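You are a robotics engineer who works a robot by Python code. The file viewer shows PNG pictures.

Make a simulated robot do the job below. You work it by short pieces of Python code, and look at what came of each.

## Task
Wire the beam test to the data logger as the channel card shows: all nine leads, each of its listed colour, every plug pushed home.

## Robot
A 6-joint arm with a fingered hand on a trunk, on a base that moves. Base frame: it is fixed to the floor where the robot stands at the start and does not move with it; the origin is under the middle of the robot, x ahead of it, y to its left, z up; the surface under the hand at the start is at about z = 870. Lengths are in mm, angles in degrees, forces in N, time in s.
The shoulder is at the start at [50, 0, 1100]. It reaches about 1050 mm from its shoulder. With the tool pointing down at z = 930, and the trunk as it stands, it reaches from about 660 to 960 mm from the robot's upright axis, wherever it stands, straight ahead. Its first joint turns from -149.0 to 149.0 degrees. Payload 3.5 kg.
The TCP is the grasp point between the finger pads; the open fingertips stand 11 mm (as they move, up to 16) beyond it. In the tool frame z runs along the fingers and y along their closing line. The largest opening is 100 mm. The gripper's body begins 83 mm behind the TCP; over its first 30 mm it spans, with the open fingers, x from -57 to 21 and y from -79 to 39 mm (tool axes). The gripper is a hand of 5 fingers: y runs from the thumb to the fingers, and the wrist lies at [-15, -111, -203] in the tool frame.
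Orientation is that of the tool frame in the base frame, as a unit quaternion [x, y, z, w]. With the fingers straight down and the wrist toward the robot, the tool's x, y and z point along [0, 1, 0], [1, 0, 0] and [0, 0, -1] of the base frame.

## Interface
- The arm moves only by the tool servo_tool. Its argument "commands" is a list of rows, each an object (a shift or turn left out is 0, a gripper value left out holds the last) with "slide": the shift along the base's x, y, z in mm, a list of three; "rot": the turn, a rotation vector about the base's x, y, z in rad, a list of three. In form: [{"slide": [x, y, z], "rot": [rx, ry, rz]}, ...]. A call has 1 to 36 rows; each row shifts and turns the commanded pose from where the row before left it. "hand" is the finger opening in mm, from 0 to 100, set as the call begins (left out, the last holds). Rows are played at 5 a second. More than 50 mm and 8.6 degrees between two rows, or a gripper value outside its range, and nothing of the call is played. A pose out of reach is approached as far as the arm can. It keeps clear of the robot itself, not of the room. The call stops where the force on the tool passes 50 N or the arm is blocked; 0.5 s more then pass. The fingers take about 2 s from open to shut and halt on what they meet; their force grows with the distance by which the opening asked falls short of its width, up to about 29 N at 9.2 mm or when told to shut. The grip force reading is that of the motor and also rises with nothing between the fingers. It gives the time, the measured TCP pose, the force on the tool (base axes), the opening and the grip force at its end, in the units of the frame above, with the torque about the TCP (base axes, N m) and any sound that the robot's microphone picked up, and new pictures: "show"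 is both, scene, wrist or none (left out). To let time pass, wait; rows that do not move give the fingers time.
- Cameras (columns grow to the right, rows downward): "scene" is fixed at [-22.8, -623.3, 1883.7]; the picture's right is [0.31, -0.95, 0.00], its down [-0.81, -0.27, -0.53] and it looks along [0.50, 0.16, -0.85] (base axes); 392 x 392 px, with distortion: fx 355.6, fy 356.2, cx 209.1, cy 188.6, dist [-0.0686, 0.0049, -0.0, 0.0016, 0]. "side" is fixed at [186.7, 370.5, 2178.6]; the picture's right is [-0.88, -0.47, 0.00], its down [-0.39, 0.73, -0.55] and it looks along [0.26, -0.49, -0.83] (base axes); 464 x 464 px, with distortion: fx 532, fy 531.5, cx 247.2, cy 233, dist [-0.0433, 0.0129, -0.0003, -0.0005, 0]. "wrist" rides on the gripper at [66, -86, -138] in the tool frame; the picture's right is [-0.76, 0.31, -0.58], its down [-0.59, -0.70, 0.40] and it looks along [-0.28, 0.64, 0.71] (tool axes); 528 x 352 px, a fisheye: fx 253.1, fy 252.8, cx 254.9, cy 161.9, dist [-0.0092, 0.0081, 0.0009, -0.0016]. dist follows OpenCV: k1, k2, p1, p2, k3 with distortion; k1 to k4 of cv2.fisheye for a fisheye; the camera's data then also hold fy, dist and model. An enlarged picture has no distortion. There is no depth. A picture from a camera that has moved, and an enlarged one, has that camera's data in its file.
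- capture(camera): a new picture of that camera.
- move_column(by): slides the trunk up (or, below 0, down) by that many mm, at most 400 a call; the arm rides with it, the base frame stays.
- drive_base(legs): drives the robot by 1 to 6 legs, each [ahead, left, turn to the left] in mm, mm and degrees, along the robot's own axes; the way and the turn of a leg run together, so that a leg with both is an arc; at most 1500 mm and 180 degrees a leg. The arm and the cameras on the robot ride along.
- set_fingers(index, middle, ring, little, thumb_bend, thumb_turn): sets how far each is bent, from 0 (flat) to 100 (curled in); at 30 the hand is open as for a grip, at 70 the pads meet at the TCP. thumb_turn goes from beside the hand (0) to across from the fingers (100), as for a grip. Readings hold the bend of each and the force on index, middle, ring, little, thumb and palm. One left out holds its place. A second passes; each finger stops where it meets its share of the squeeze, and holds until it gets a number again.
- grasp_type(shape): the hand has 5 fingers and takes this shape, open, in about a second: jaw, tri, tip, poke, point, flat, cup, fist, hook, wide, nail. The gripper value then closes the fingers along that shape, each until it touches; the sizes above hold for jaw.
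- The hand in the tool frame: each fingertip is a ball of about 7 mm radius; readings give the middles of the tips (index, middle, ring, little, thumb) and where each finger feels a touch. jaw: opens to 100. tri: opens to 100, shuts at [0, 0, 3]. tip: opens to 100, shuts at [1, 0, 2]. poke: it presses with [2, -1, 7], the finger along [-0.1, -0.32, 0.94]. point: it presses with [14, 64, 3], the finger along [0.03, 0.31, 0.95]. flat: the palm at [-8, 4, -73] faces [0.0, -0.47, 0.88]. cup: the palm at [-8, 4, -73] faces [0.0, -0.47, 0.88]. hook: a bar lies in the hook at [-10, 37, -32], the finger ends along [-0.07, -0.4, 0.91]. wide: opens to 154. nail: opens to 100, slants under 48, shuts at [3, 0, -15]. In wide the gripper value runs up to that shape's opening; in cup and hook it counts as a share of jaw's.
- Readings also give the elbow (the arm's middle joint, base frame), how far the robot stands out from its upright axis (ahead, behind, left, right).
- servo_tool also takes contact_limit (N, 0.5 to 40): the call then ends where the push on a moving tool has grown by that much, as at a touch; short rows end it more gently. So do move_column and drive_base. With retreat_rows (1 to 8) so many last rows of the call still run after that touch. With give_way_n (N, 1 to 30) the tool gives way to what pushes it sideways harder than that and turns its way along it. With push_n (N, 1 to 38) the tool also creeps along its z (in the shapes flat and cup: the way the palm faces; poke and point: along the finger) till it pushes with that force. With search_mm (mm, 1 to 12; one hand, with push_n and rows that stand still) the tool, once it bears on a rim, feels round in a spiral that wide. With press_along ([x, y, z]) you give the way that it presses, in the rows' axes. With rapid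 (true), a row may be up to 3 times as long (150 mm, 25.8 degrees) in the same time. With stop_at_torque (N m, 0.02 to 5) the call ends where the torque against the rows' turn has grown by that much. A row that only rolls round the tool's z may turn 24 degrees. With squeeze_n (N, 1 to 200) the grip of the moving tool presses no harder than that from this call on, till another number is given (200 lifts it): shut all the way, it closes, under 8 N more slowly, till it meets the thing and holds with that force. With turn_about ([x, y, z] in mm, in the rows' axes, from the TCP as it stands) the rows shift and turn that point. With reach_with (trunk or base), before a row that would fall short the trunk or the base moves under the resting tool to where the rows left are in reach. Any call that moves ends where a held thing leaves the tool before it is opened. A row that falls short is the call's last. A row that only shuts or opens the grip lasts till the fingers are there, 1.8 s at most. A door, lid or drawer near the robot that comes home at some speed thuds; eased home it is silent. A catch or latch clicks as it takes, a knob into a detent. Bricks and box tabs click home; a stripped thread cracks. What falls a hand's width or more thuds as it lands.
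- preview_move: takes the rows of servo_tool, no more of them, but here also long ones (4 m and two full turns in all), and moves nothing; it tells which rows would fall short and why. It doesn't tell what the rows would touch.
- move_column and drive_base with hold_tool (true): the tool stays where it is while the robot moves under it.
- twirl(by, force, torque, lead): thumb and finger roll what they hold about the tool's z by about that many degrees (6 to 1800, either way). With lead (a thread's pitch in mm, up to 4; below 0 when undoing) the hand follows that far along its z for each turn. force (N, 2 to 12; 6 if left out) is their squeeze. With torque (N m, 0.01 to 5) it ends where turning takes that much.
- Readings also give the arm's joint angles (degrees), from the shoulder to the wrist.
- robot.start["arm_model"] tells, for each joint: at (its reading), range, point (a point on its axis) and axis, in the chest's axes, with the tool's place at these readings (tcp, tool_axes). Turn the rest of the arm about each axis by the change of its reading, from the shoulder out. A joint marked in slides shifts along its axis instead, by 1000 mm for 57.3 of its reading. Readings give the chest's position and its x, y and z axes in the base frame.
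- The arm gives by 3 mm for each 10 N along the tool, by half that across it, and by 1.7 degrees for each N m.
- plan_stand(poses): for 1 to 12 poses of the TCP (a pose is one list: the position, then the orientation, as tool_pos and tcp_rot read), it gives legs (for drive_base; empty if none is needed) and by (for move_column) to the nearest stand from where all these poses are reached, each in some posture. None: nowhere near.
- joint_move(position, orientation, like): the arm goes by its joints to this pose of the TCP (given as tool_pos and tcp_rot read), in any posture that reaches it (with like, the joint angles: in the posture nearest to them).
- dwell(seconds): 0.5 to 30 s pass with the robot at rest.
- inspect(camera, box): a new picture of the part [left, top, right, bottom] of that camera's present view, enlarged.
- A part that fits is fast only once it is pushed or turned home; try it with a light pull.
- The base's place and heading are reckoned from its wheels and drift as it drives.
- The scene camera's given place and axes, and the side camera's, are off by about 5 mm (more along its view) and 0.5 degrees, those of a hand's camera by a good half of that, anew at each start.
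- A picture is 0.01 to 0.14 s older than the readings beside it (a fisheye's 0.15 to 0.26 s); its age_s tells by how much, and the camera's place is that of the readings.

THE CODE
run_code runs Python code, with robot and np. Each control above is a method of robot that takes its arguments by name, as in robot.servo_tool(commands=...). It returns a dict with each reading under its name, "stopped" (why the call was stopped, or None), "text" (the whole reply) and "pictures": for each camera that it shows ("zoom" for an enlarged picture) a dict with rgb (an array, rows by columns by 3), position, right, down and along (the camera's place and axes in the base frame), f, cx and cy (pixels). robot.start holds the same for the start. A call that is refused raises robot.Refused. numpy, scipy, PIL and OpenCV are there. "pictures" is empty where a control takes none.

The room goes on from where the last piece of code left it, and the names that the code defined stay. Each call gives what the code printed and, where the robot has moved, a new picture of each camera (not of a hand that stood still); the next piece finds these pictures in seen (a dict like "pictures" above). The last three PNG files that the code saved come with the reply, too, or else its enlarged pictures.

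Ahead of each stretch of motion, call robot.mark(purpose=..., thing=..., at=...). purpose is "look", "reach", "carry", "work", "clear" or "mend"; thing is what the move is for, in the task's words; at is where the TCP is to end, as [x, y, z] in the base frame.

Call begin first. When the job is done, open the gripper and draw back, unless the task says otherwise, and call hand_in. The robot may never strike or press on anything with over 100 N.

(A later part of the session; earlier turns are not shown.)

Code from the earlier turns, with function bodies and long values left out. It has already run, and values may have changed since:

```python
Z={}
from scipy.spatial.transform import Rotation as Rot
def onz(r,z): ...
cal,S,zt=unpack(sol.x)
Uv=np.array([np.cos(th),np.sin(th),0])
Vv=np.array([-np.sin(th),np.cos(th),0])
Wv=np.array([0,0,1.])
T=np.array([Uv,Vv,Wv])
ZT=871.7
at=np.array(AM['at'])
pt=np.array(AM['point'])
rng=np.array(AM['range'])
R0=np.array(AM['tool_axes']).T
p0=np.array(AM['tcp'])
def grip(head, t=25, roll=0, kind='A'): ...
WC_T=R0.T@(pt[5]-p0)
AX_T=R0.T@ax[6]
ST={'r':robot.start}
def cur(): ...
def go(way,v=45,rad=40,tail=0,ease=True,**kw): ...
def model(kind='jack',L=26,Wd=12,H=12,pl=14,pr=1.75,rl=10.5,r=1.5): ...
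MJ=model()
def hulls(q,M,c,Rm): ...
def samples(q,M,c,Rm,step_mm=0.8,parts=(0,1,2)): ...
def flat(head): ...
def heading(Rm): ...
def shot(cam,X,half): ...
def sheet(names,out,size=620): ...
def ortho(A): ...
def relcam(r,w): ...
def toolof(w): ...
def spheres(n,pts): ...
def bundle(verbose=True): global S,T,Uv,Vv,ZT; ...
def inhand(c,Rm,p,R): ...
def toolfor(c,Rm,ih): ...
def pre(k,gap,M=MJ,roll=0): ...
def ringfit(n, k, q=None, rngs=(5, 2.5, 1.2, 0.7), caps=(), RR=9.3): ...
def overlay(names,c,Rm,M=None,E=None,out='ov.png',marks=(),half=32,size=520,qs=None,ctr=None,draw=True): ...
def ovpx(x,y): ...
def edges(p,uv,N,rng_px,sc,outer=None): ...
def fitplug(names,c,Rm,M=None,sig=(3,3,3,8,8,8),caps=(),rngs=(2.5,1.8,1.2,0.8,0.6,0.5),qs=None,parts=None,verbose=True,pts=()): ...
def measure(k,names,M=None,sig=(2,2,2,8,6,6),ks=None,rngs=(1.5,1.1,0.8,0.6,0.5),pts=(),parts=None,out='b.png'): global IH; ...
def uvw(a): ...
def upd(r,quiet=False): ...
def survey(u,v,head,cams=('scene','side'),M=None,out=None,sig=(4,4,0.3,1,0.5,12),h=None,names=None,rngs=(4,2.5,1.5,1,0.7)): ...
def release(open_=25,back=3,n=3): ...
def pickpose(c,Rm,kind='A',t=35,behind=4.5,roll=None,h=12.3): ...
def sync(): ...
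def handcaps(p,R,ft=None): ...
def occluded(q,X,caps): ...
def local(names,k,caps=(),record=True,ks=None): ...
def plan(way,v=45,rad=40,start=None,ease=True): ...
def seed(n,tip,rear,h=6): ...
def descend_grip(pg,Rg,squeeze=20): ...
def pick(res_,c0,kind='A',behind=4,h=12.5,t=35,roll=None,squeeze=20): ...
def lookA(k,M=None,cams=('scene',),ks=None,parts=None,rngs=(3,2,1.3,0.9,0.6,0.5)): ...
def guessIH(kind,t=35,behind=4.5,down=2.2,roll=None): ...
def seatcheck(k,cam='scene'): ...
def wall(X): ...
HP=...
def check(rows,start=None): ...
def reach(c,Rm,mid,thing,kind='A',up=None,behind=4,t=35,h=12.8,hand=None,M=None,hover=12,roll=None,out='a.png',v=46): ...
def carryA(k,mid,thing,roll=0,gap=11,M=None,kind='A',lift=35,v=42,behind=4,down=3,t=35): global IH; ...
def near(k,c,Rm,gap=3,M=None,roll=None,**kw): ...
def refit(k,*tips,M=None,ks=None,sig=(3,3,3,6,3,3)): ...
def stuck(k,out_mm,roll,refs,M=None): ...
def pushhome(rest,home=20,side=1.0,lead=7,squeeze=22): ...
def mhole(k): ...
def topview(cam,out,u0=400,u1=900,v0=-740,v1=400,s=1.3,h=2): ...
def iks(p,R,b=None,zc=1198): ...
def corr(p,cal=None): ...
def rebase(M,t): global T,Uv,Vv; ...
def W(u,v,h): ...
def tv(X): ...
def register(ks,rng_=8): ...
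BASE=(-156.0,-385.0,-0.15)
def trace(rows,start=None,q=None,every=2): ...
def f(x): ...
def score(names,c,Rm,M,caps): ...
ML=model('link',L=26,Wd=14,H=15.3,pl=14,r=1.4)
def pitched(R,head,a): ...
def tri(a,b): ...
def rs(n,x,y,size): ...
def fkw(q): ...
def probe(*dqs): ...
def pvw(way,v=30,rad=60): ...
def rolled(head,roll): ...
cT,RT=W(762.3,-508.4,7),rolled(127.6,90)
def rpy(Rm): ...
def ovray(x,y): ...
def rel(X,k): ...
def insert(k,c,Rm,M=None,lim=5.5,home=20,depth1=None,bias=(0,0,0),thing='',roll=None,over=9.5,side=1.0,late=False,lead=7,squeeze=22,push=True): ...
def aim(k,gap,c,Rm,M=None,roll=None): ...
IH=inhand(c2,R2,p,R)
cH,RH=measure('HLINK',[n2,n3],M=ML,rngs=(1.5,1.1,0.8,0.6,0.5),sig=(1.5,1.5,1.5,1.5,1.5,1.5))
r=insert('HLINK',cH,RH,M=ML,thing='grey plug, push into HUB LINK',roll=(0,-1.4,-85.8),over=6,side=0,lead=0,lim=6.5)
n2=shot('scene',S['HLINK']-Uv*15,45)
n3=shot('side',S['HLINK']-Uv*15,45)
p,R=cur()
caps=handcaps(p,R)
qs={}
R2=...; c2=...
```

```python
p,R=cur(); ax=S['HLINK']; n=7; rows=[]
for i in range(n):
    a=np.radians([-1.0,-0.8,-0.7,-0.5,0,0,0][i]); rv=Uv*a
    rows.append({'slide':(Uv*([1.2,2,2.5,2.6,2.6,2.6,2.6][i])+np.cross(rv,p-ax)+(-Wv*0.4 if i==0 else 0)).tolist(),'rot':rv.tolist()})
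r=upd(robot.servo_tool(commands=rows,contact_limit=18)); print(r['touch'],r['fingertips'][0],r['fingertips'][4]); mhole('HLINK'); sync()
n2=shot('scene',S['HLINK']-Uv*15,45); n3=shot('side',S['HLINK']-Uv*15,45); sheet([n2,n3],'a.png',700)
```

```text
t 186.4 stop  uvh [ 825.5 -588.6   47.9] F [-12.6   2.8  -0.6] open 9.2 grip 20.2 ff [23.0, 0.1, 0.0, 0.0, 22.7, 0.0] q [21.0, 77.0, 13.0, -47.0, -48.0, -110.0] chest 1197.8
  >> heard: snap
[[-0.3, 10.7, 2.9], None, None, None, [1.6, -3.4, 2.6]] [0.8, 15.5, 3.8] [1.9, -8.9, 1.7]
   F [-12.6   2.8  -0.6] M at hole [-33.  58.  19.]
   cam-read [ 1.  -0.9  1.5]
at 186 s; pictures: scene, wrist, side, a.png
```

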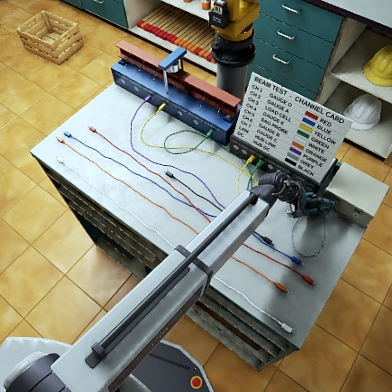

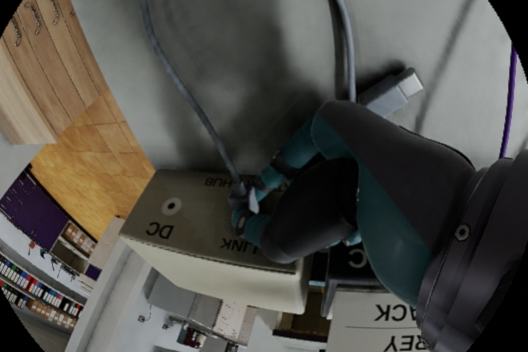

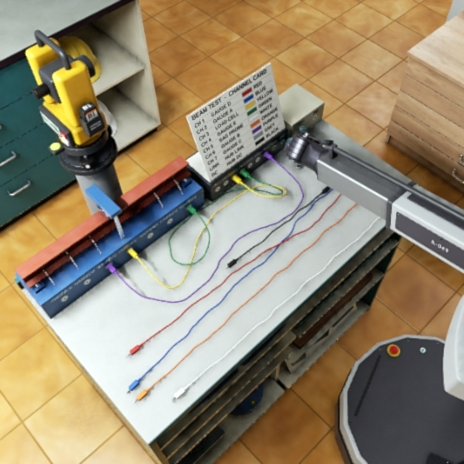

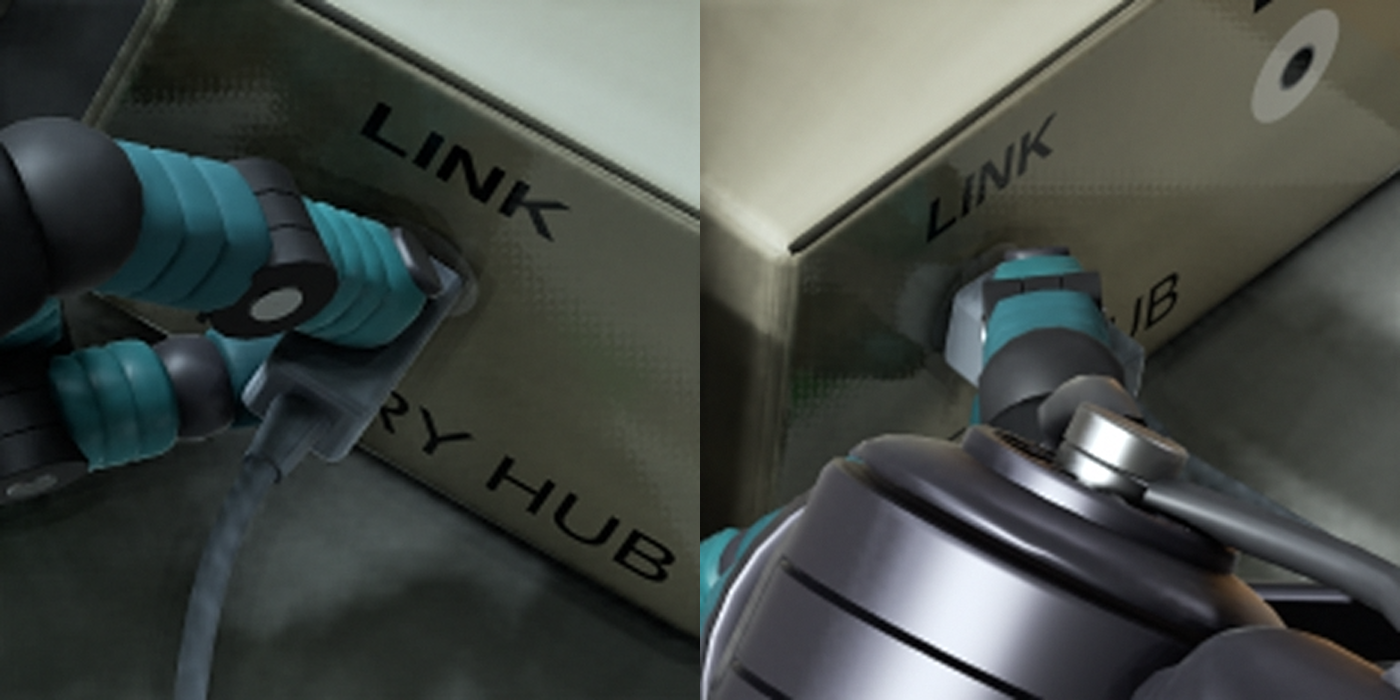

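```python
def seatfit(k,names,M,roll,offs=None,parts=None,out='b.png',out0=0.3):
    p,R=cur(); caps=handcaps(p,R); qs={}
    for i,n in enumerate(names):
        q=corr(Z[n]); sc=q['f']/((S[k]-q['position'])@q['along']); o=offs[i] if offs else (0,0); q['cx']+=o[0]*sc; q['cy']+=o[1]*sc; qs[n]=q
    Rm0=rolled(0,roll); c0=S[k]-Uv*(M['L']/2+out0)
    c2,R2,_=fitplug(names,c0,Rm0,M=M,sig=(2.5,0.4,0.4,4,2,2),caps=caps,qs=qs,rngs=(1.8,1.2,0.8,0.6,0.5),parts={n:(0,2) for n in names})
    print(k,'gap',round(float(-(T@(c2-S[k]))[0]-M['L']/2),2),rel(c2,k),rpy(R2)); overlay(names,c2,R2,M,out=out,qs=qs,size=700 if len(names)<3 else 520,half=28,ctr=S[k]-Uv*14); return c2,R2
_=seatfit('HLINK',[n2,n3],ML,-89,offs=[(0.08,0.1),(-0.08,0.2)])
```

```text
fit [96, 31] med 0.17 dx [-1.04  0.53  0.73] [ 0.2  2.6 -1.8]
HLINK gap 1.34 [-14.34   0.74  -0.51] [ -2.6   1.8 -88.8]
at 186 s; pictures: b.png
```

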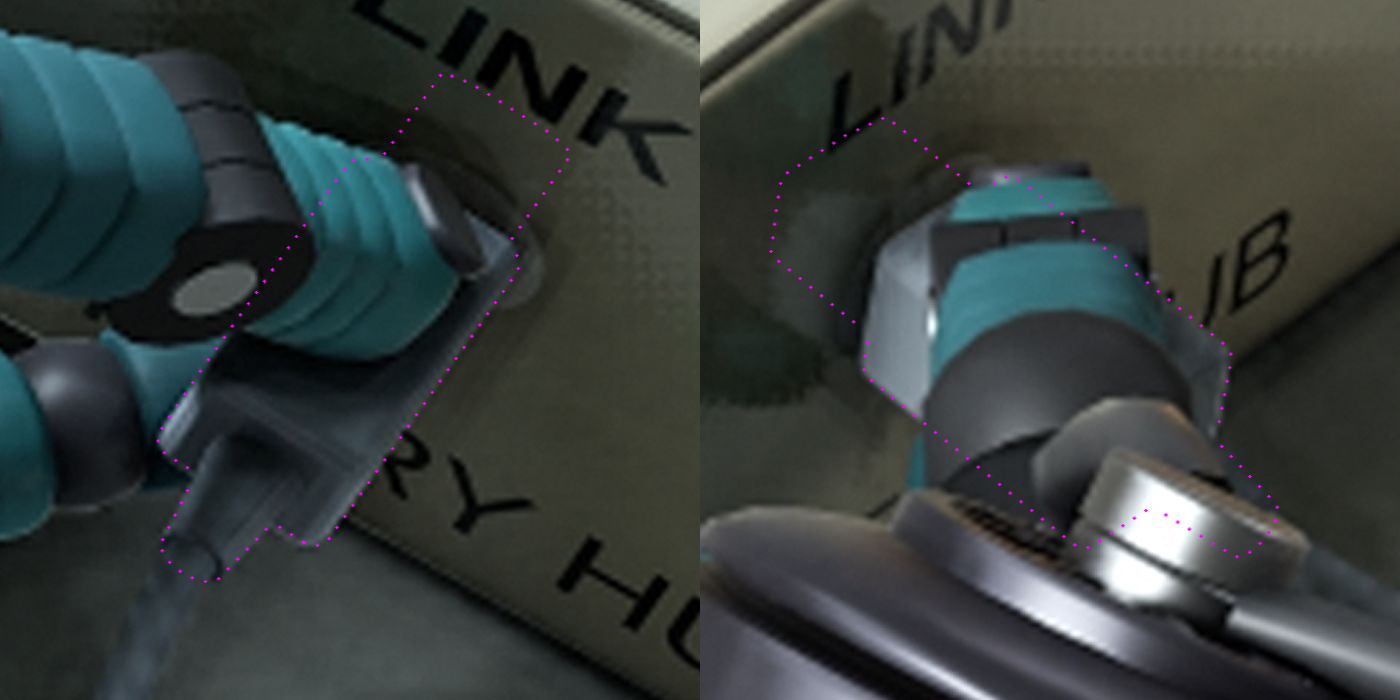

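```python
r=upd(robot.servo_tool(commands=[{'slide':uvw([1.3,0,0])}]*3,contact_limit=8)); print(r['touch'],r['fingertips'][0],r['fingertips'][4]); mhole('HLINK'); sync()
n2=shot('scene',S['HLINK']-Uv*15,45); n3=shot('side',S['HLINK']-Uv*15,45)
_=seatfit('HLINK',[n2,n3],ML,-89,offs=[(0.08,0.1),(-0.08,0.2)])
```

```text
t 187.2 stop  uvh [ 826.2 -589.    47.4] F [-19.7  -0.4   0.3] open 9.1 grip 19.7 ff [23.1, 0.1, 0.1, 0.0, 22.7, 0.0] q [21.0, 77.0, 13.0, -47.0, -48.0, -110.0] chest 1198.5
[[0.8, 11.3, 3.5], None, None, None, [1.0, -4.1, 2.6]] [0.8, 15.5, 3.8] [1.9, -8.9, 1.7]
   F [-19.7  -0.4   0.3] M at hole [-36. 125. 143.]
   cam-read [0.9 0.1 3.2]
  fit [94, 39] med 0.17 dx [-0.51  0.31  0.49] [ 0.9  1.9 -1.7]
HLINK gap 0.81 [-13.81   0.49  -0.31] [ -1.9   1.7 -88.1]
at 187 s; pictures: scene, wrist, side, b.png
```

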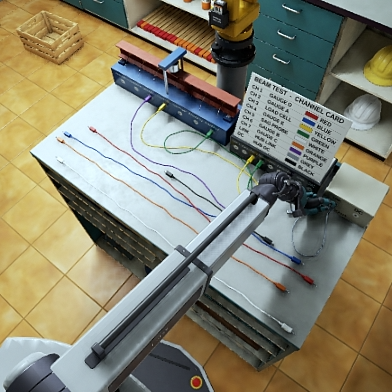

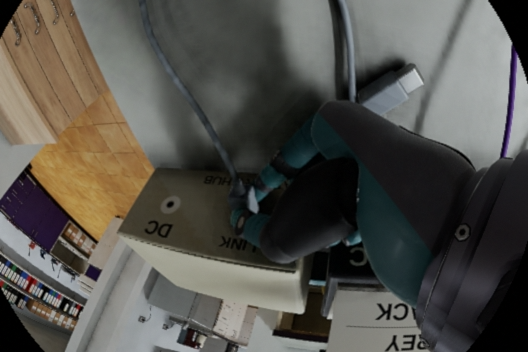

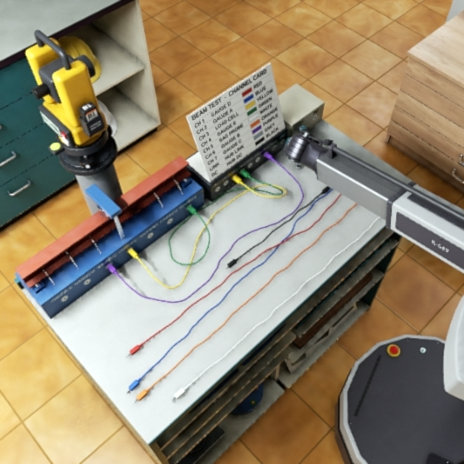

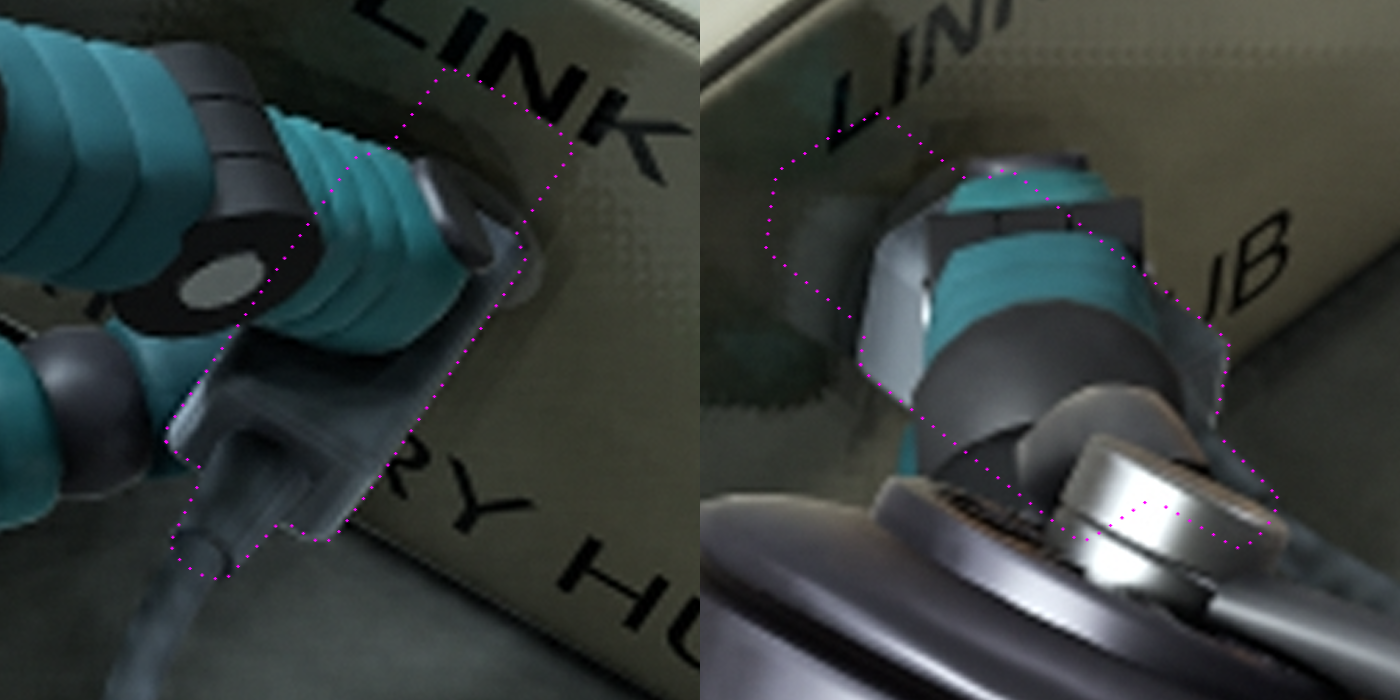

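```python
p,R=cur(); robot.mark(purpose='clear',thing='seated grey plug at HUB LINK',at=(p+uvw([-12,20,3])).tolist())
rv=Uv*np.radians(3.0)
rows=[{'slide':uvw([-4,0,0])},{'slide':[0,0,0]},{'slide':uvw([0,0,0.3]),'rot':rv.tolist()},{'slide':uvw([-2,4,0.3]),'rot':rv.tolist()},{'slide':uvw([-3,8,0.6]),'rot':(rv*1.3).tolist()},{'slide':uvw([-4,10,1.5]),'rot':(rv*1.6).tolist()}]
r=upd(robot.servo_tool(commands=rows,hand=25)); print(r['fingertips'][0],r['fingertips'][4])
p,R=cur()
Rs0=grip(70,35,-3,'B'); ps0=W(762,-511.7,12)
way=[(W(795,-552,80),grip(10,45,-55,'B')),(ps0+uvw([2,-6,45]),grip(60,36,-10,'B')),(ps0+[0,0,16],Rs0)]
m,cl=check(plan(way,42,40)); trace(plan(way,42,40),every=4)
if m>1 and cl>3 and not r['stopped']:
    robot.mark(purpose='reach',thing='grey lead, loose plug',at=ps0.tolist())
    r=go(way,v=42,rad=40,tail=1,hand=42); sync(); print(r['fingertips'])
    n1=shot('wrist',cT,55); n2=shot('side',cT,60); n3=shot('scene',S['HLINK']-Uv*15,45); sheet([n1,n2,n3],'a.png',560)
```

```text
t 189.0 stop  uvh [ 822.5 -570.1   52. ] F [ 0.8  0.5 -0.1] open 23.6 grip 0.1 ff [0.0, 0.0, 0.1, 0.1, 0.1, 0.0] q [22.0, 80.0, 12.0, -27.0, -48.0, -117.0] chest 1197.8
[0.7, 20.9, 4.1] [0.2, -20.1, 3.3]
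Traceback (most recent call last):
  File "code74", line 15, in check
    q,e=ik(p,R,BASE,ST['r']['chest position'][2],q); m=margin(q)
        ~~^^^^^^^^^^^^^^^^^^^^^^^^^^^^^^^^^^^^^^^^^
  File "code17", line 23, in ik
    s=least_squares(f,q[ACT]); q[ACT]=s.x
  File "code17", line 21, in f
    qq=q.copy();qq[ACT]=x; a,B=fk(qq)
                               ~~^^^^
  File "code17", line 13, in fk
    M=Rot.from_rotvec(ax[i]/np.linalg.norm(ax[i])*np.radians(d)).as_matrix()
                      ~~^^^
IndexError: index 6 is out of bounds for axis 0 with size 3
at 189 s; pictures: scene, wrist, side
```

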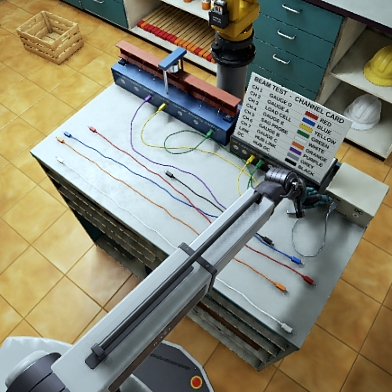

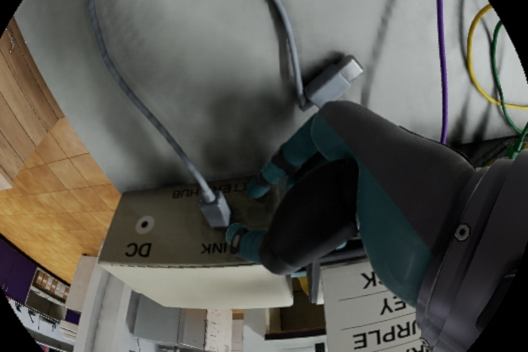

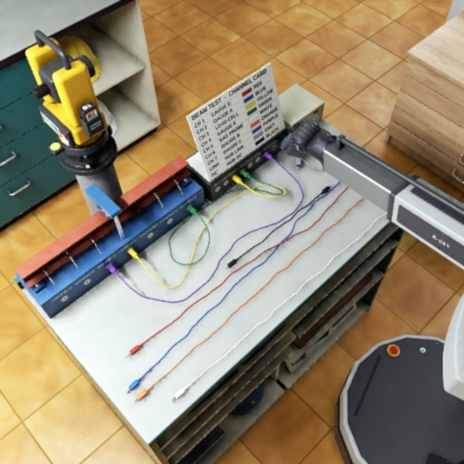

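```python
am=robot.start['arm_model']
ax=np.array(am['axis'],float)
print(np.allclose(pt,am['point']),np.allclose(at,am['at']),p0,R0.round(2).tolist(),np.shape(rng))
def _mk():
    AX,PT,AT,P0,RR0,SL=np.array(am['axis'],float),np.array(am['point'],float),np.array(am['at'],float),p0.copy(),R0.copy(),list(am['slides'])
    def fk(q,upto=7,p=None):
        R=RR0.copy(); p=P0.copy() if p is None else np.array(p,float)
        for i in reversed(range(upto)):
            if i==2: continue
            d=q[i]-AT[i]
            if SL[i]: p=p+AX[i]*d*1000/57.3
            else:
                M=Rot.from_rotvec(AX[i]/np.linalg.norm(AX[i])*np.radians(d)).as_matrix(); p=PT[i]+M@(p-PT[i]); R=M@R
        return p,R
    return fk
fk=_mk()
p,R=sync(); print(tv(fkw(np.array(ST['r']['joint angles']))[0]),tv(p))
n1=shot('wrist',cT,45); cT,RT,_=fitplug([n1],cT,RT,M=ML,sig=(3,0.3,3,1,8,1),rngs=(3,2,1.2,0.8,0.6),caps=handcaps(p,R)); print(tv(cT),rpy(RT))
way=[(W(792,-552,82),grip(10,45,-52,'B')),(ps0+uvw([2,-6,45]),grip(60,36,-10,'B')),(ps0+[0,0,16],Rs0)]
m,cl=check(plan(way,42,40)); trace(plan(way,42,40),every=4)
if m>1 and cl>3 and pvw(way,42,40):
    robot.mark(purpose='reach',thing='grey lead, loose plug',at=ps0.tolist())
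    r=go(way,v=42,rad=40,tail=1,hand=42); sync(); print(r['fingertips'])
    n1=shot('wrist',cT,55); n2=shot('side',cT,60); n3=shot('scene',S['HLINK']-Uv*15,45); sheet([n1,n2,n3],'a.png',560)
```

```text
True True [772.   26.6  70.4] [[-0.0, 1.0, -0.0], [1.0, 0.0, 0.0], [0.0, -0.0, -1.0]] (7, 2)
   cam-read [-1.8  2.2 -0.9]
[ 821.21 -573.31   49.9 ] [ 820.68 -567.91   51.09]
  fit [138] med 0.24 dx [0.67 0.03 1.11] [-0.4  0.5  0.4]
[ 762.77 -507.19    7.03] [128.1   0.4  89.6]
   check margin (-12.4, 17, [35.0, 82.0, 21.0, 33.0, -116.0, -184.0]) clear (11.8, 0, 3)
0 [ 819. -567.   53.] [22.3, 80.5, 11.9, -24.8, -47.8, -119.3] 24.7
4 [ 791. -549.   75.] [29.0, 84.0, 9.8, 11.6, -51.8, -149.5] 22.5
8 [ 778. -535.   70.] [34.2, 86.0, 13.1, 28.0, -78.8, -168.6] 3.4
12 [ 768. -522.   58.] [36.2, 84.5, 18.2, 35.1, -104.6, -178.9] -6.9
16 [ 762. -512.   29.] [34.8, 82.0, 21.0, 32.9, -115.8, -184.2] -12.2
17 [ 762. -512.   28.] [34.7, 81.9, 21.1, 32.8, -116.1, -184.4] -12.4
at 189 s; pictures: 664_zoom.png
```

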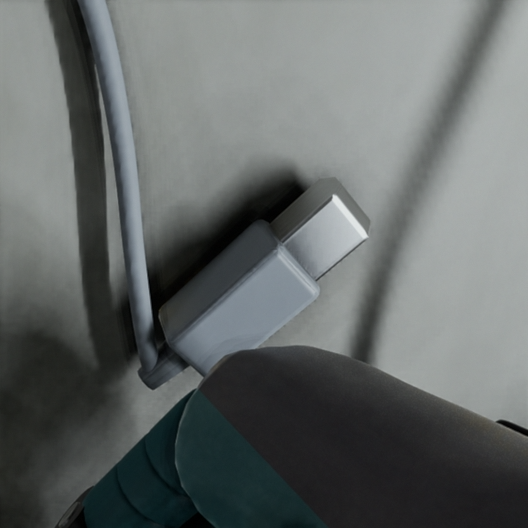

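```python
def clear(p,R):
    wc=p+R@WC_T; sh=np.array([BASE[0]+50.5,BASE[1],1198]); a=np.cross(wc-sh,R@AX_T); a/=np.linalg.norm(a)
    P_=[(p+R@np.array(x,float),r_) for x,r_ in HP+[([-50,15,-95],12)]]+[(wc+a*s,40) for s in(-45,0,45)]
    return [int(round(wall(X)-r_)) for X,r_ in P_]
for hd in (0,15,30,40,50):
    Rr=grip(hd,35,-3,'B'); print('B',hd,iks(W(770,-508,12),Rr)[:1],clear(W(770,-508,12),Rr))
for t in (15,20,25,30):
  for ro in (3,):
    pg,Rg=pickpose(cT,flat(128),'A',t=t,behind=3,roll=ro,h=12.5); print('A',t,ro,iks(pg,Rg)[:1],clear(pg,Rg))
for t in (20,25,35):
    Rr=grip(0,t,5,'A'); print('A at LINK',t,iks(S['LINK']-Uv*16,Rr)[:1],clear(S['LINK']-Uv*16,Rr))
Rr=grip(0,35,-3,'B'); print('B at LINK',iks(S['LINK']-Uv*16,Rr)[:1],clear(S['LINK']-Uv*16,Rr))
```

```text
B 0 [([36.0, 79.0, 12.0, 48.0, -67.0, -136.0], 23.6)] [72, 57, 71, 52, 27, 59, 92, 86, 120, 134, 118]
B 15 [([37.0, 79.0, 14.0, 48.0, -79.0, -146.0], 16.6)] [72, 57, 77, 56, 27, 59, 77, 90, 120, 104, 100]
B 30 [([37.0, 80.0, 16.0, 46.0, -90.0, -156.0], 9.1)] [72, 57, 83, 61, 27, 59, 58, 94, 85, 69, 99]
B 40 [([37.0, 80.0, 18.0, 44.0, -97.0, -163.0], 4.1)] [72, 57, 84, 64, 27, 59, 43, 95, 60, 67, 98]
B 50 [([36.0, 80.0, 19.0, 41.0, -104.0, -170.0], -0.6)] [72, 57, 84, 66, 27, 57, 29, 96, 38, 67, 96]
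A 15 3 [([36.0, 81.0, 16.0, 37.0, -74.0, -59.0], 11.8)] [147, 38, 4, 21, 37, 64, 44, 3, 88, 85, 112]
A 20 3 [([36.0, 81.0, 16.0, 39.0, -78.0, -57.0], 8.9)] [125, 27, 1, 19, 35, 53, 38, -1, 79, 79, 107]
A 25 3 [([37.0, 80.0, 17.0, 42.0, -81.0, -55.0], 6.0)] [117, 23, -1, 18, 33, 49, 31, -5, 69, 71, 100]
A 30 3 [([38.0, 80.0, 18.0, 44.0, -85.0, -53.0], 3.2)] [108, 19, -3, 17, 31, 45, 26, -8, 61, 61, 92]
A at LINK 20 [([16.0, 83.0, 14.0, -35.0, -69.0, 108.0], 17.1)] [30, 39, 79, 66, 15, 41, 68, 97, 119, 115, 110]
A at LINK 25 [([16.0, 82.0, 13.0, -37.0, -65.0, 112.0], 20.0)] [43, 45, 78, 61, 18, 47, 75, 97, 131, 127, 122]
A at LINK 35 [([16.0, 80.0, 12.0, -42.0, -57.0, 122.0], 25.2)] [67, 55, 65, 50, 24, 56, 89, 81, 152, 148, 142]
B at LINK [([32.0, 82.0, 14.0, 46.0, -66.0, -130.0], 16.6)] [105, 67, 32, 15, 32, 56, 71, 47, 93, 101, 129]
at 189 s; pictures: none, as the robot has not moved
```

```python
aT=flat(128.1)[:,0]; Pv=tv(cT+aT*4.5)[:2]
Rs0=grip(28,35,-3,'B'); TH=np.array([-0.4,-30,3.0])
def swp(th,al=-25.0,ri=10.8,h=9.6,R=Rs0):
    c_,s_=np.cos(np.radians(th)),np.sin(np.radians(th)); X=W(Pv[0]+al*c_+ri*s_,Pv[1]+al*s_-ri*c_,h); return X-R@TH
ps0=swp(128.1,-26.8,13.5); print(tv(ps0))
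way=[(W(800,-548,78),grip(5,45,-55,'B')),(ps0+uvw([0,-6,45]),grip(24,36,-10,'B')),(ps0+[0,0,17],Rs0)]
m,cl=check(plan(way,42,40)); trace(plan(way,42,40),every=4)
if m>1 and cl>3 and pvw(way+[(ps0,Rs0)],42,40):
    robot.mark(purpose='reach',thing='grey lead, loose plug',at=ps0.tolist())
    r=go(way,v=42,rad=40,tail=1,hand=45); sync(); print(r['fingertips'])
    n1=shot('wrist',cT,55); n2=shot('side',cT,60); n3=shot('scene',S['HLINK']-Uv*15,45); sheet([n1,n2,n3],'a.png',560)
```

```text
[ 771.23 -490.82   10.25]
   check margin (11.5, 14, [36.0, 81.0, 16.0, 46.0, -89.0, -153.0]) clear (11.4, 0, 3)
0 [ 819. -566.   54.] [22.2, 80.5, 11.9, -25.0, -47.8, -119.0] 24.6
4 [ 796. -539.   72.] [27.5, 84.2, 10.2, 8.6, -52.5, -141.8] 30.2
8 [ 780. -513.   62.] [33.0, 84.8, 12.5, 32.8, -73.1, -150.9] 21.1
12 [ 771. -492.   34.] [35.6, 81.5, 15.3, 45.5, -87.6, -153.1] 12.9
14 [ 771. -491.   27.] [35.8, 80.9, 15.7, 46.3, -88.9, -153.4] 11.5
   preview: every row is in reach
t 192.3 stop  uvh [ 772.6 -490.8   27.7] F [0.6 0.2 0. ] open 48.7 grip 0.0 ff [0.1, 0.1, 0.0, 0.0, 0.0, 0.0] q [36.0, 81.0, 16.0, 46.0, -89.0, -154.0] chest 1197.8
   err [1.4 0.1 0.4] [ 0.05 -0.29  0.3 ]
   cam-read [ 0.1 -0.1  0.1]
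[[-0.1, 29.0, 3.4], [-9.0, -11.9, -32.2], [-23.2, -17.3, -41.1], [-33.3, -15.6, -49.6], [0.7, -31.9, 2.7]]
at 192 s; pictures: scene, wrist, side, a.png
```

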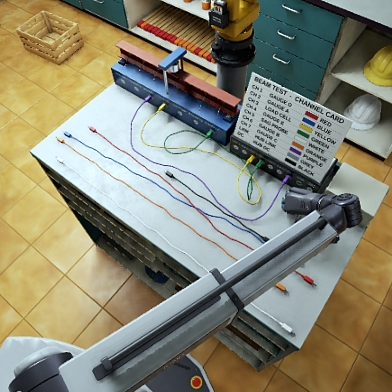

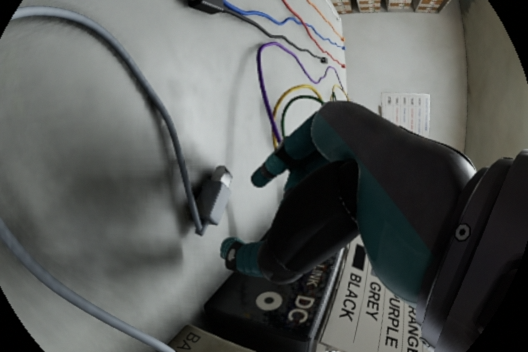

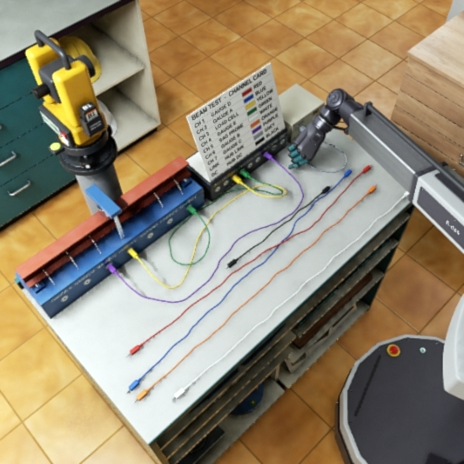

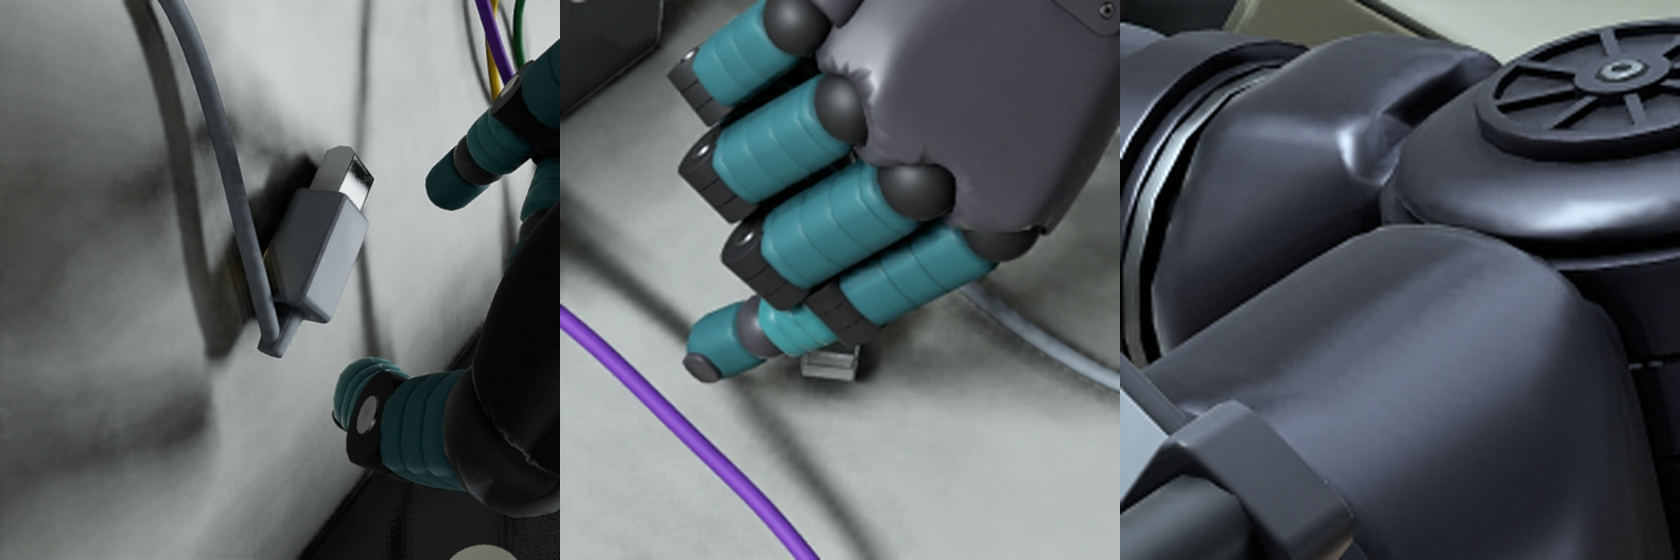

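```python
p,R=cur(); cT,RT,_=fitplug([n1],cT,RT,M=ML,sig=(2,0.3,2,1,5,1),rngs=(2,1.2,0.8,0.6),caps=handcaps(p,R)); print(tv(cT),rpy(RT))
aT=RT[:,0]; Pv=tv(cT+aT*4.5)[:2]; TH=np.array(ST['r']['fingertips'][4])
ps0=swp(128,-27,13.5,h=9.8)
way=[(ps0+[0,0,4],Rs0),(ps0,Rs0)]+[(swp(th,h=9.8),Rs0) for th in (122,110,95,80,65,50,35,25)]
robot.mark(purpose='work',thing='loose grey plug, turn it on the bench',at=way[-1][0].tolist())
r=go(way,v=6,rad=3,tail=1,contact_limit=3); sync()
n1=shot('wrist',W(*Pv,7),50); n2=shot('side',W(*Pv,7),60); sheet([n1,n2],'a.png',640)
```

```text
fit [186] med 0.34 dx [ 0.23 -0.04  1.48] [ 0.1 -1.1 -1.2]
[ 763.79 -506.1     6.99] [127.   -0.8  89.8]
t 194.0 stop stopped in row 6: the force on the tool changed by as much a uvh [ 772.5 -488.3   12.7] F [-0.4 -0.2  0. ] open 48.7 grip 0.0 ff [0.5, 0.1, 0.1, 0.1, 0.0, 0.1] q [36.0, 80.0, 16.0, 46.0, -88.0, -154.0] chest 1197.7
   err [45.4  6.8  2. ] [-0.26  0.24 -0.23]
   cam-read [0.5 0.  1.3]
at 194 s; pictures: scene, wrist, side, a.png
```

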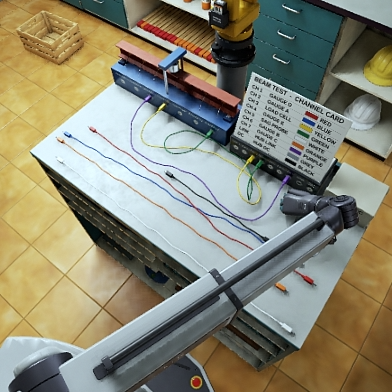

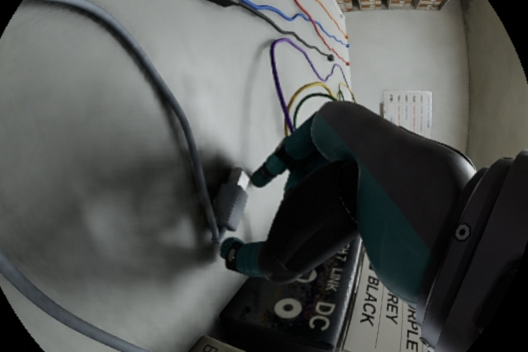

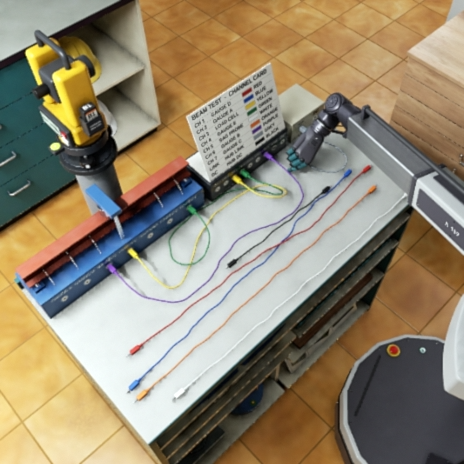

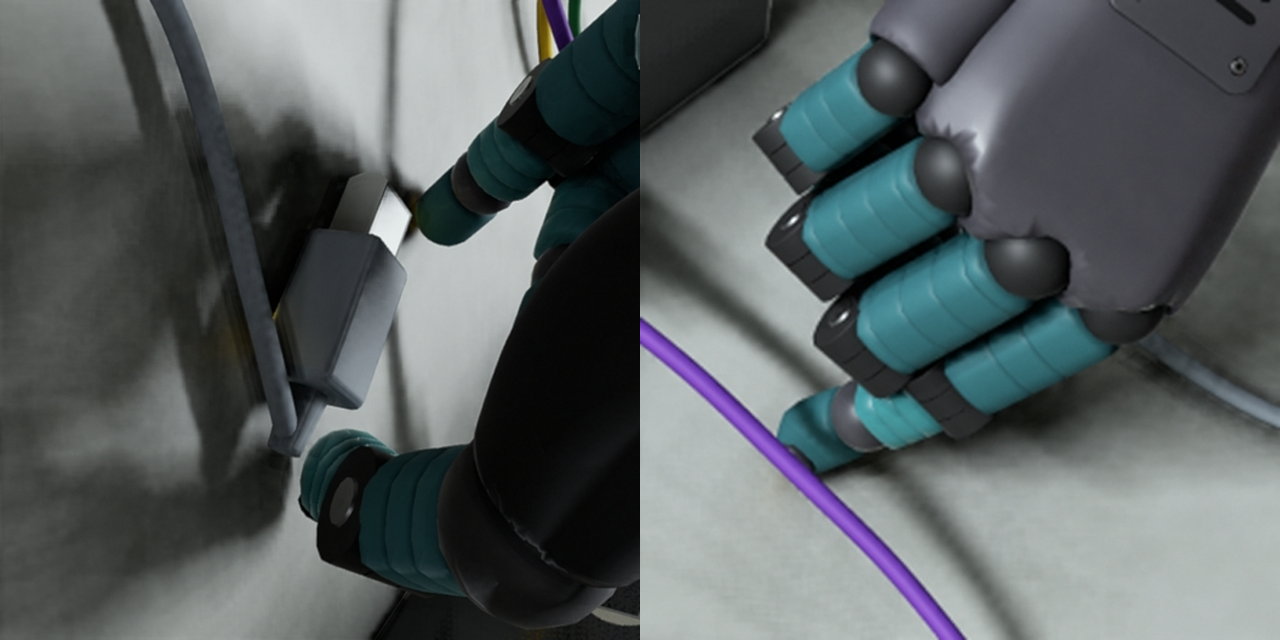

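```python
p,R=cur(); cT,RT,_=fitplug([n1],cT,RT,M=ML,sig=(2,0.3,2,1,3,1),rngs=(2,1.2,0.8,0.6),caps=handcaps(p,R)); print(tv(cT),rpy(RT),tv(p+R@TH))
Pv=tv(cT+flat(128)[:,0]*4.5)[:2]; Rs1=grip(28,35,1,'B'); hh=tv(p+[0,0,0.8]+Rs1@TH)[2]
way=[(swp(th,h=hh,R=Rs1),Rs1) for th in (122,110,95,80,65,50,35,25)]
r=go(way,v=6,rad=3,tail=1,contact_limit=3); sync()
n1=shot('wrist',W(*Pv,7),50); n2=shot('side',W(*Pv,7),60); sheet([n1,n2],'a.png',640)
```

```text
fit [160] med 0.37 dx [0.24 0.21 1.73] [-0.7  2.5  1.2]
[ 765.03 -504.87    7.21] [129.5   0.4  89.1] [ 788.83 -516.1    13.11]
t 197.5 stop  uvh [ 726.5 -491.6   12.9] F [ 0.2 -0.4  1.3] open 48.7 grip 0.0 ff [0.0, 0.0, 0.0, 0.1, 0.6, 0.0] q [38.0, 79.0, 14.0, 48.0, -91.0, -154.0] chest 1197.8
   err [-1.8  2.4 -1.9] [-0.22  0.15 -0.29]
   cam-read [0.6 0.6 1.3]
at 197 s; pictures: scene, wrist, side, a.png
```

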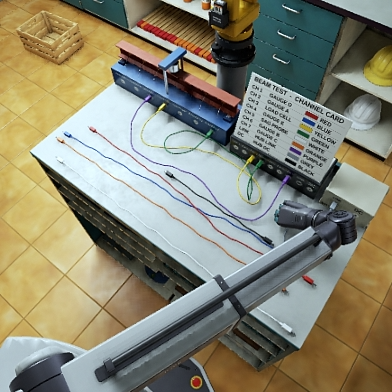

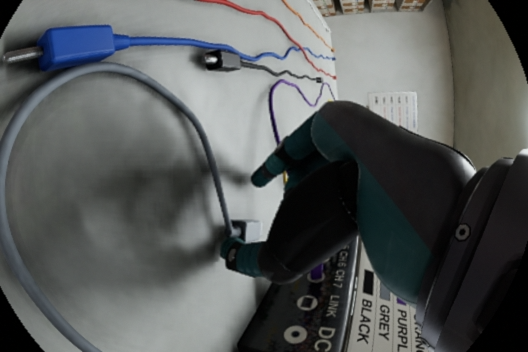

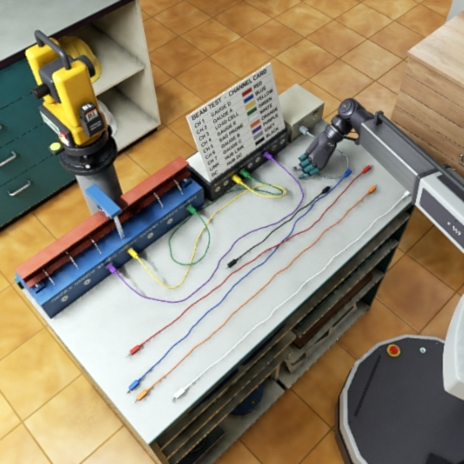

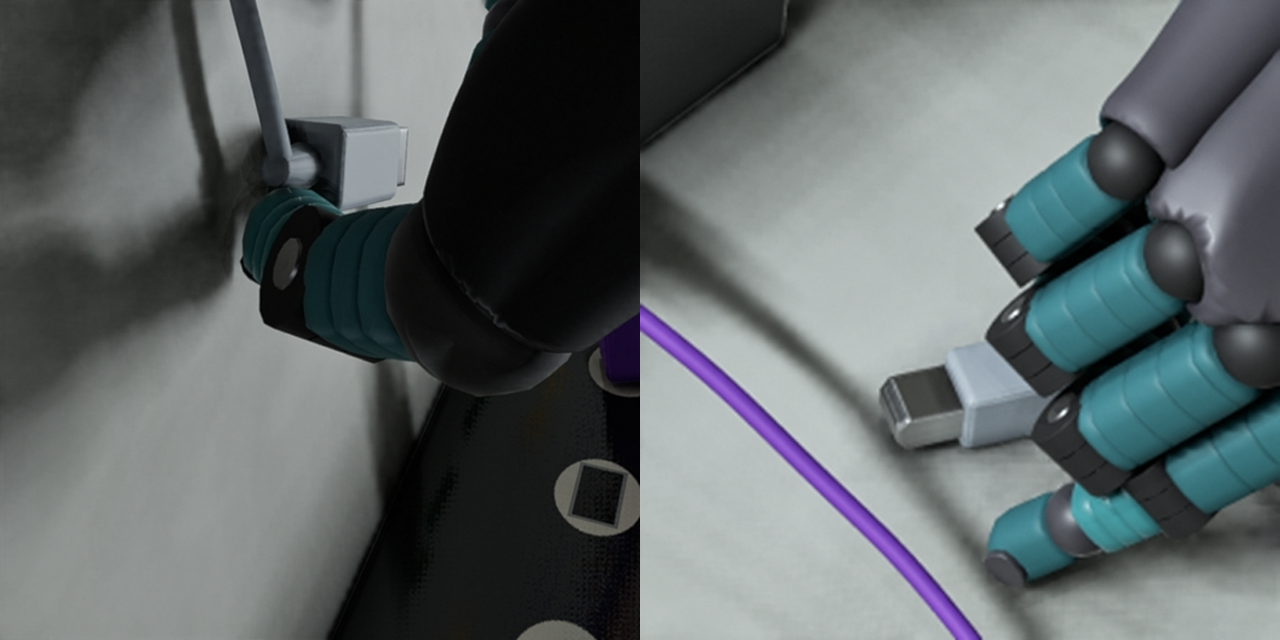

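```python
p,R=cur(); print(ST['r']['touch'],tv(p))
sheet([n1,n2],'a.png',640)
tipc=onz(rs(n2,255,412,640),ZT+7.5); print(tv(tipc))
best=None
for hd in (55,65,75):
    c0=tipc-flat(hd)[:,0]*27
    c2,R2,_=fitplug([n1,n2],c0,rolled(hd,90),M=ML,sig=(4,1.5,4,3,10,3),rngs=(4,3,2,1.2,0.8,0.6),caps=handcaps(p,R)); sc_=score([n1,n2],c2,R2,ML,handcaps(p,R)); print(tv(c2).round(1),rpy(R2),sc_)
    if best is None or np.nansum(sc_)<best[0]: best=(np.nansum(sc_),c2,R2)
_,cT,RT=best; overlay([n1,n2],cT,RT,ML,out='b.png',size=700,half=35)
```

```text
[None, None, None, None, [4.2, -34.5, 12.1]] [ 727.13 -491.01   14.23]
[ 755.86 -474.81    7.5 ]
  fit [69, 104] med 0.38 dx [2.12 0.06 1.77] [-0.6  6.3  2.7]
[ 743.  -496.2    7.6] [61.3  2.7 89.3] [[0.209, 0.075], [0.24, 0.141]]
  fit [69, 103] med 0.38 dx [ 2.2   0.07 -2.58] [-0.9 -3.7  2.6]
[ 743.  -496.2    7.6] [61.3  2.6 89.2] [[0.21, 0.077], [0.24, 0.145]]
  fit [60, 79] med 0.54 dx [ 3.3  -0.29 -2.58] [4.1 0.3 3.1]
[ 747.2 -497.     7.2] [75.2  3.1 94.1] [[0.223, 0.147], [0.277, 0.247]]
at 197 s; pictures: a.png, b.png
```

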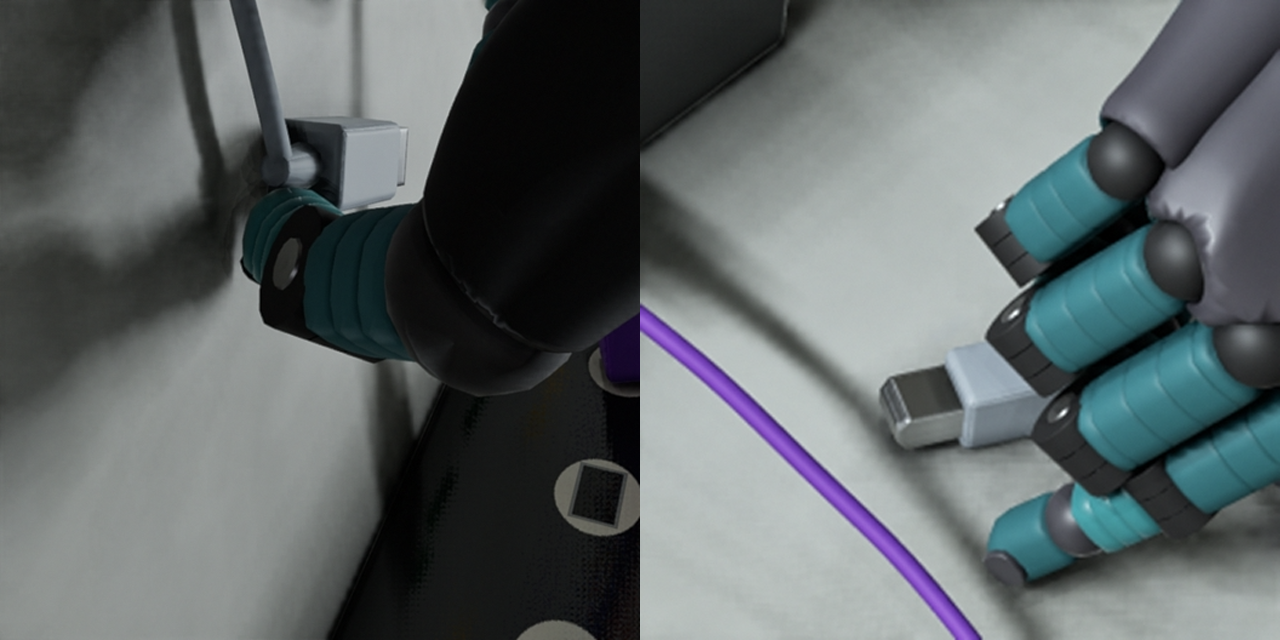

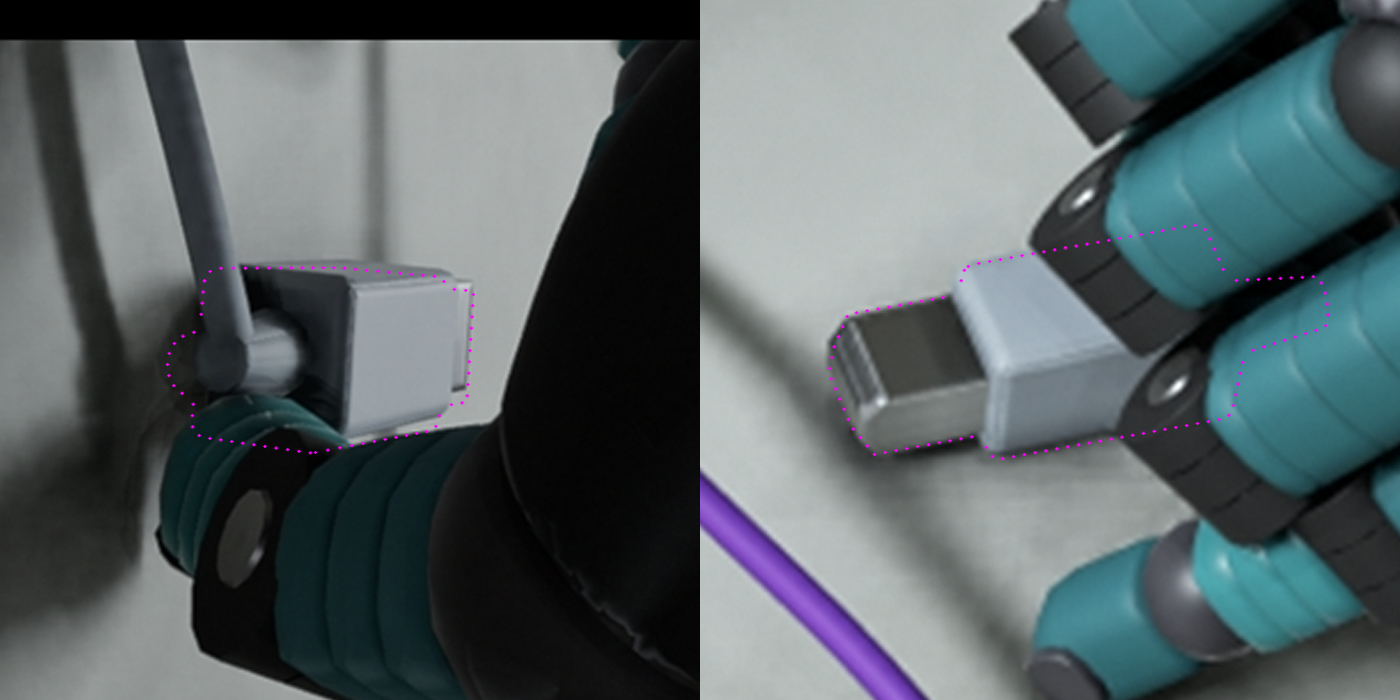

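```python
caps=handcaps(p,R)
c2,R2,_=fitplug([n2],W(743,-496,7),rolled(61,90),M=ML,sig=(4,0.2,4,1,10,1),rngs=(2,1.2,0.8,0.6),caps=caps); print('side',tv(c2).round(1),rpy(R2))
c3,R3,_=fitplug([n1],c2+[0,0,2.5]+Vv*0.5,R2,M=ML,sig=(1.5,3,3,2,5,2),rngs=(2,1.2,0.8,0.6),caps=caps); print('wrist',tv(c3).round(1),rpy(R3))
overlay([n1],c3,R3,ML,out='a.png',size=600,half=30)
for k in ('LINK','DC'):
    n=shot('wrist',S[k],25); x,sc,m_,med=ringfit(n,k,rngs=(4,)); q=corr(Z[n]); print(k,(T@(q['right']*x[0]+q['down']*x[1])/sc).round(2),m_)
print(tv(p+R@TH))
```

```text
fit [102] med 0.42 dx [-0.58  0.01  0.81] [ 0.4 -0.8  0.3]
side [ 743.4 -496.9    7. ] [60.2  0.3 90.4]
  fit [73] med 0.28 dx [ 1.65 -1.26 -0.6 ] [-1.6 -0.  -0.9]
wrist [ 743.7 -494.7    8.3] [60.2 -0.6 88.8]
LINK [-2.68  1.08  0.57] 72
DC [-3.2   1.27  0.65] 72
[ 742.83 -518.75   11.13]
at 197 s; pictures: a.png
```

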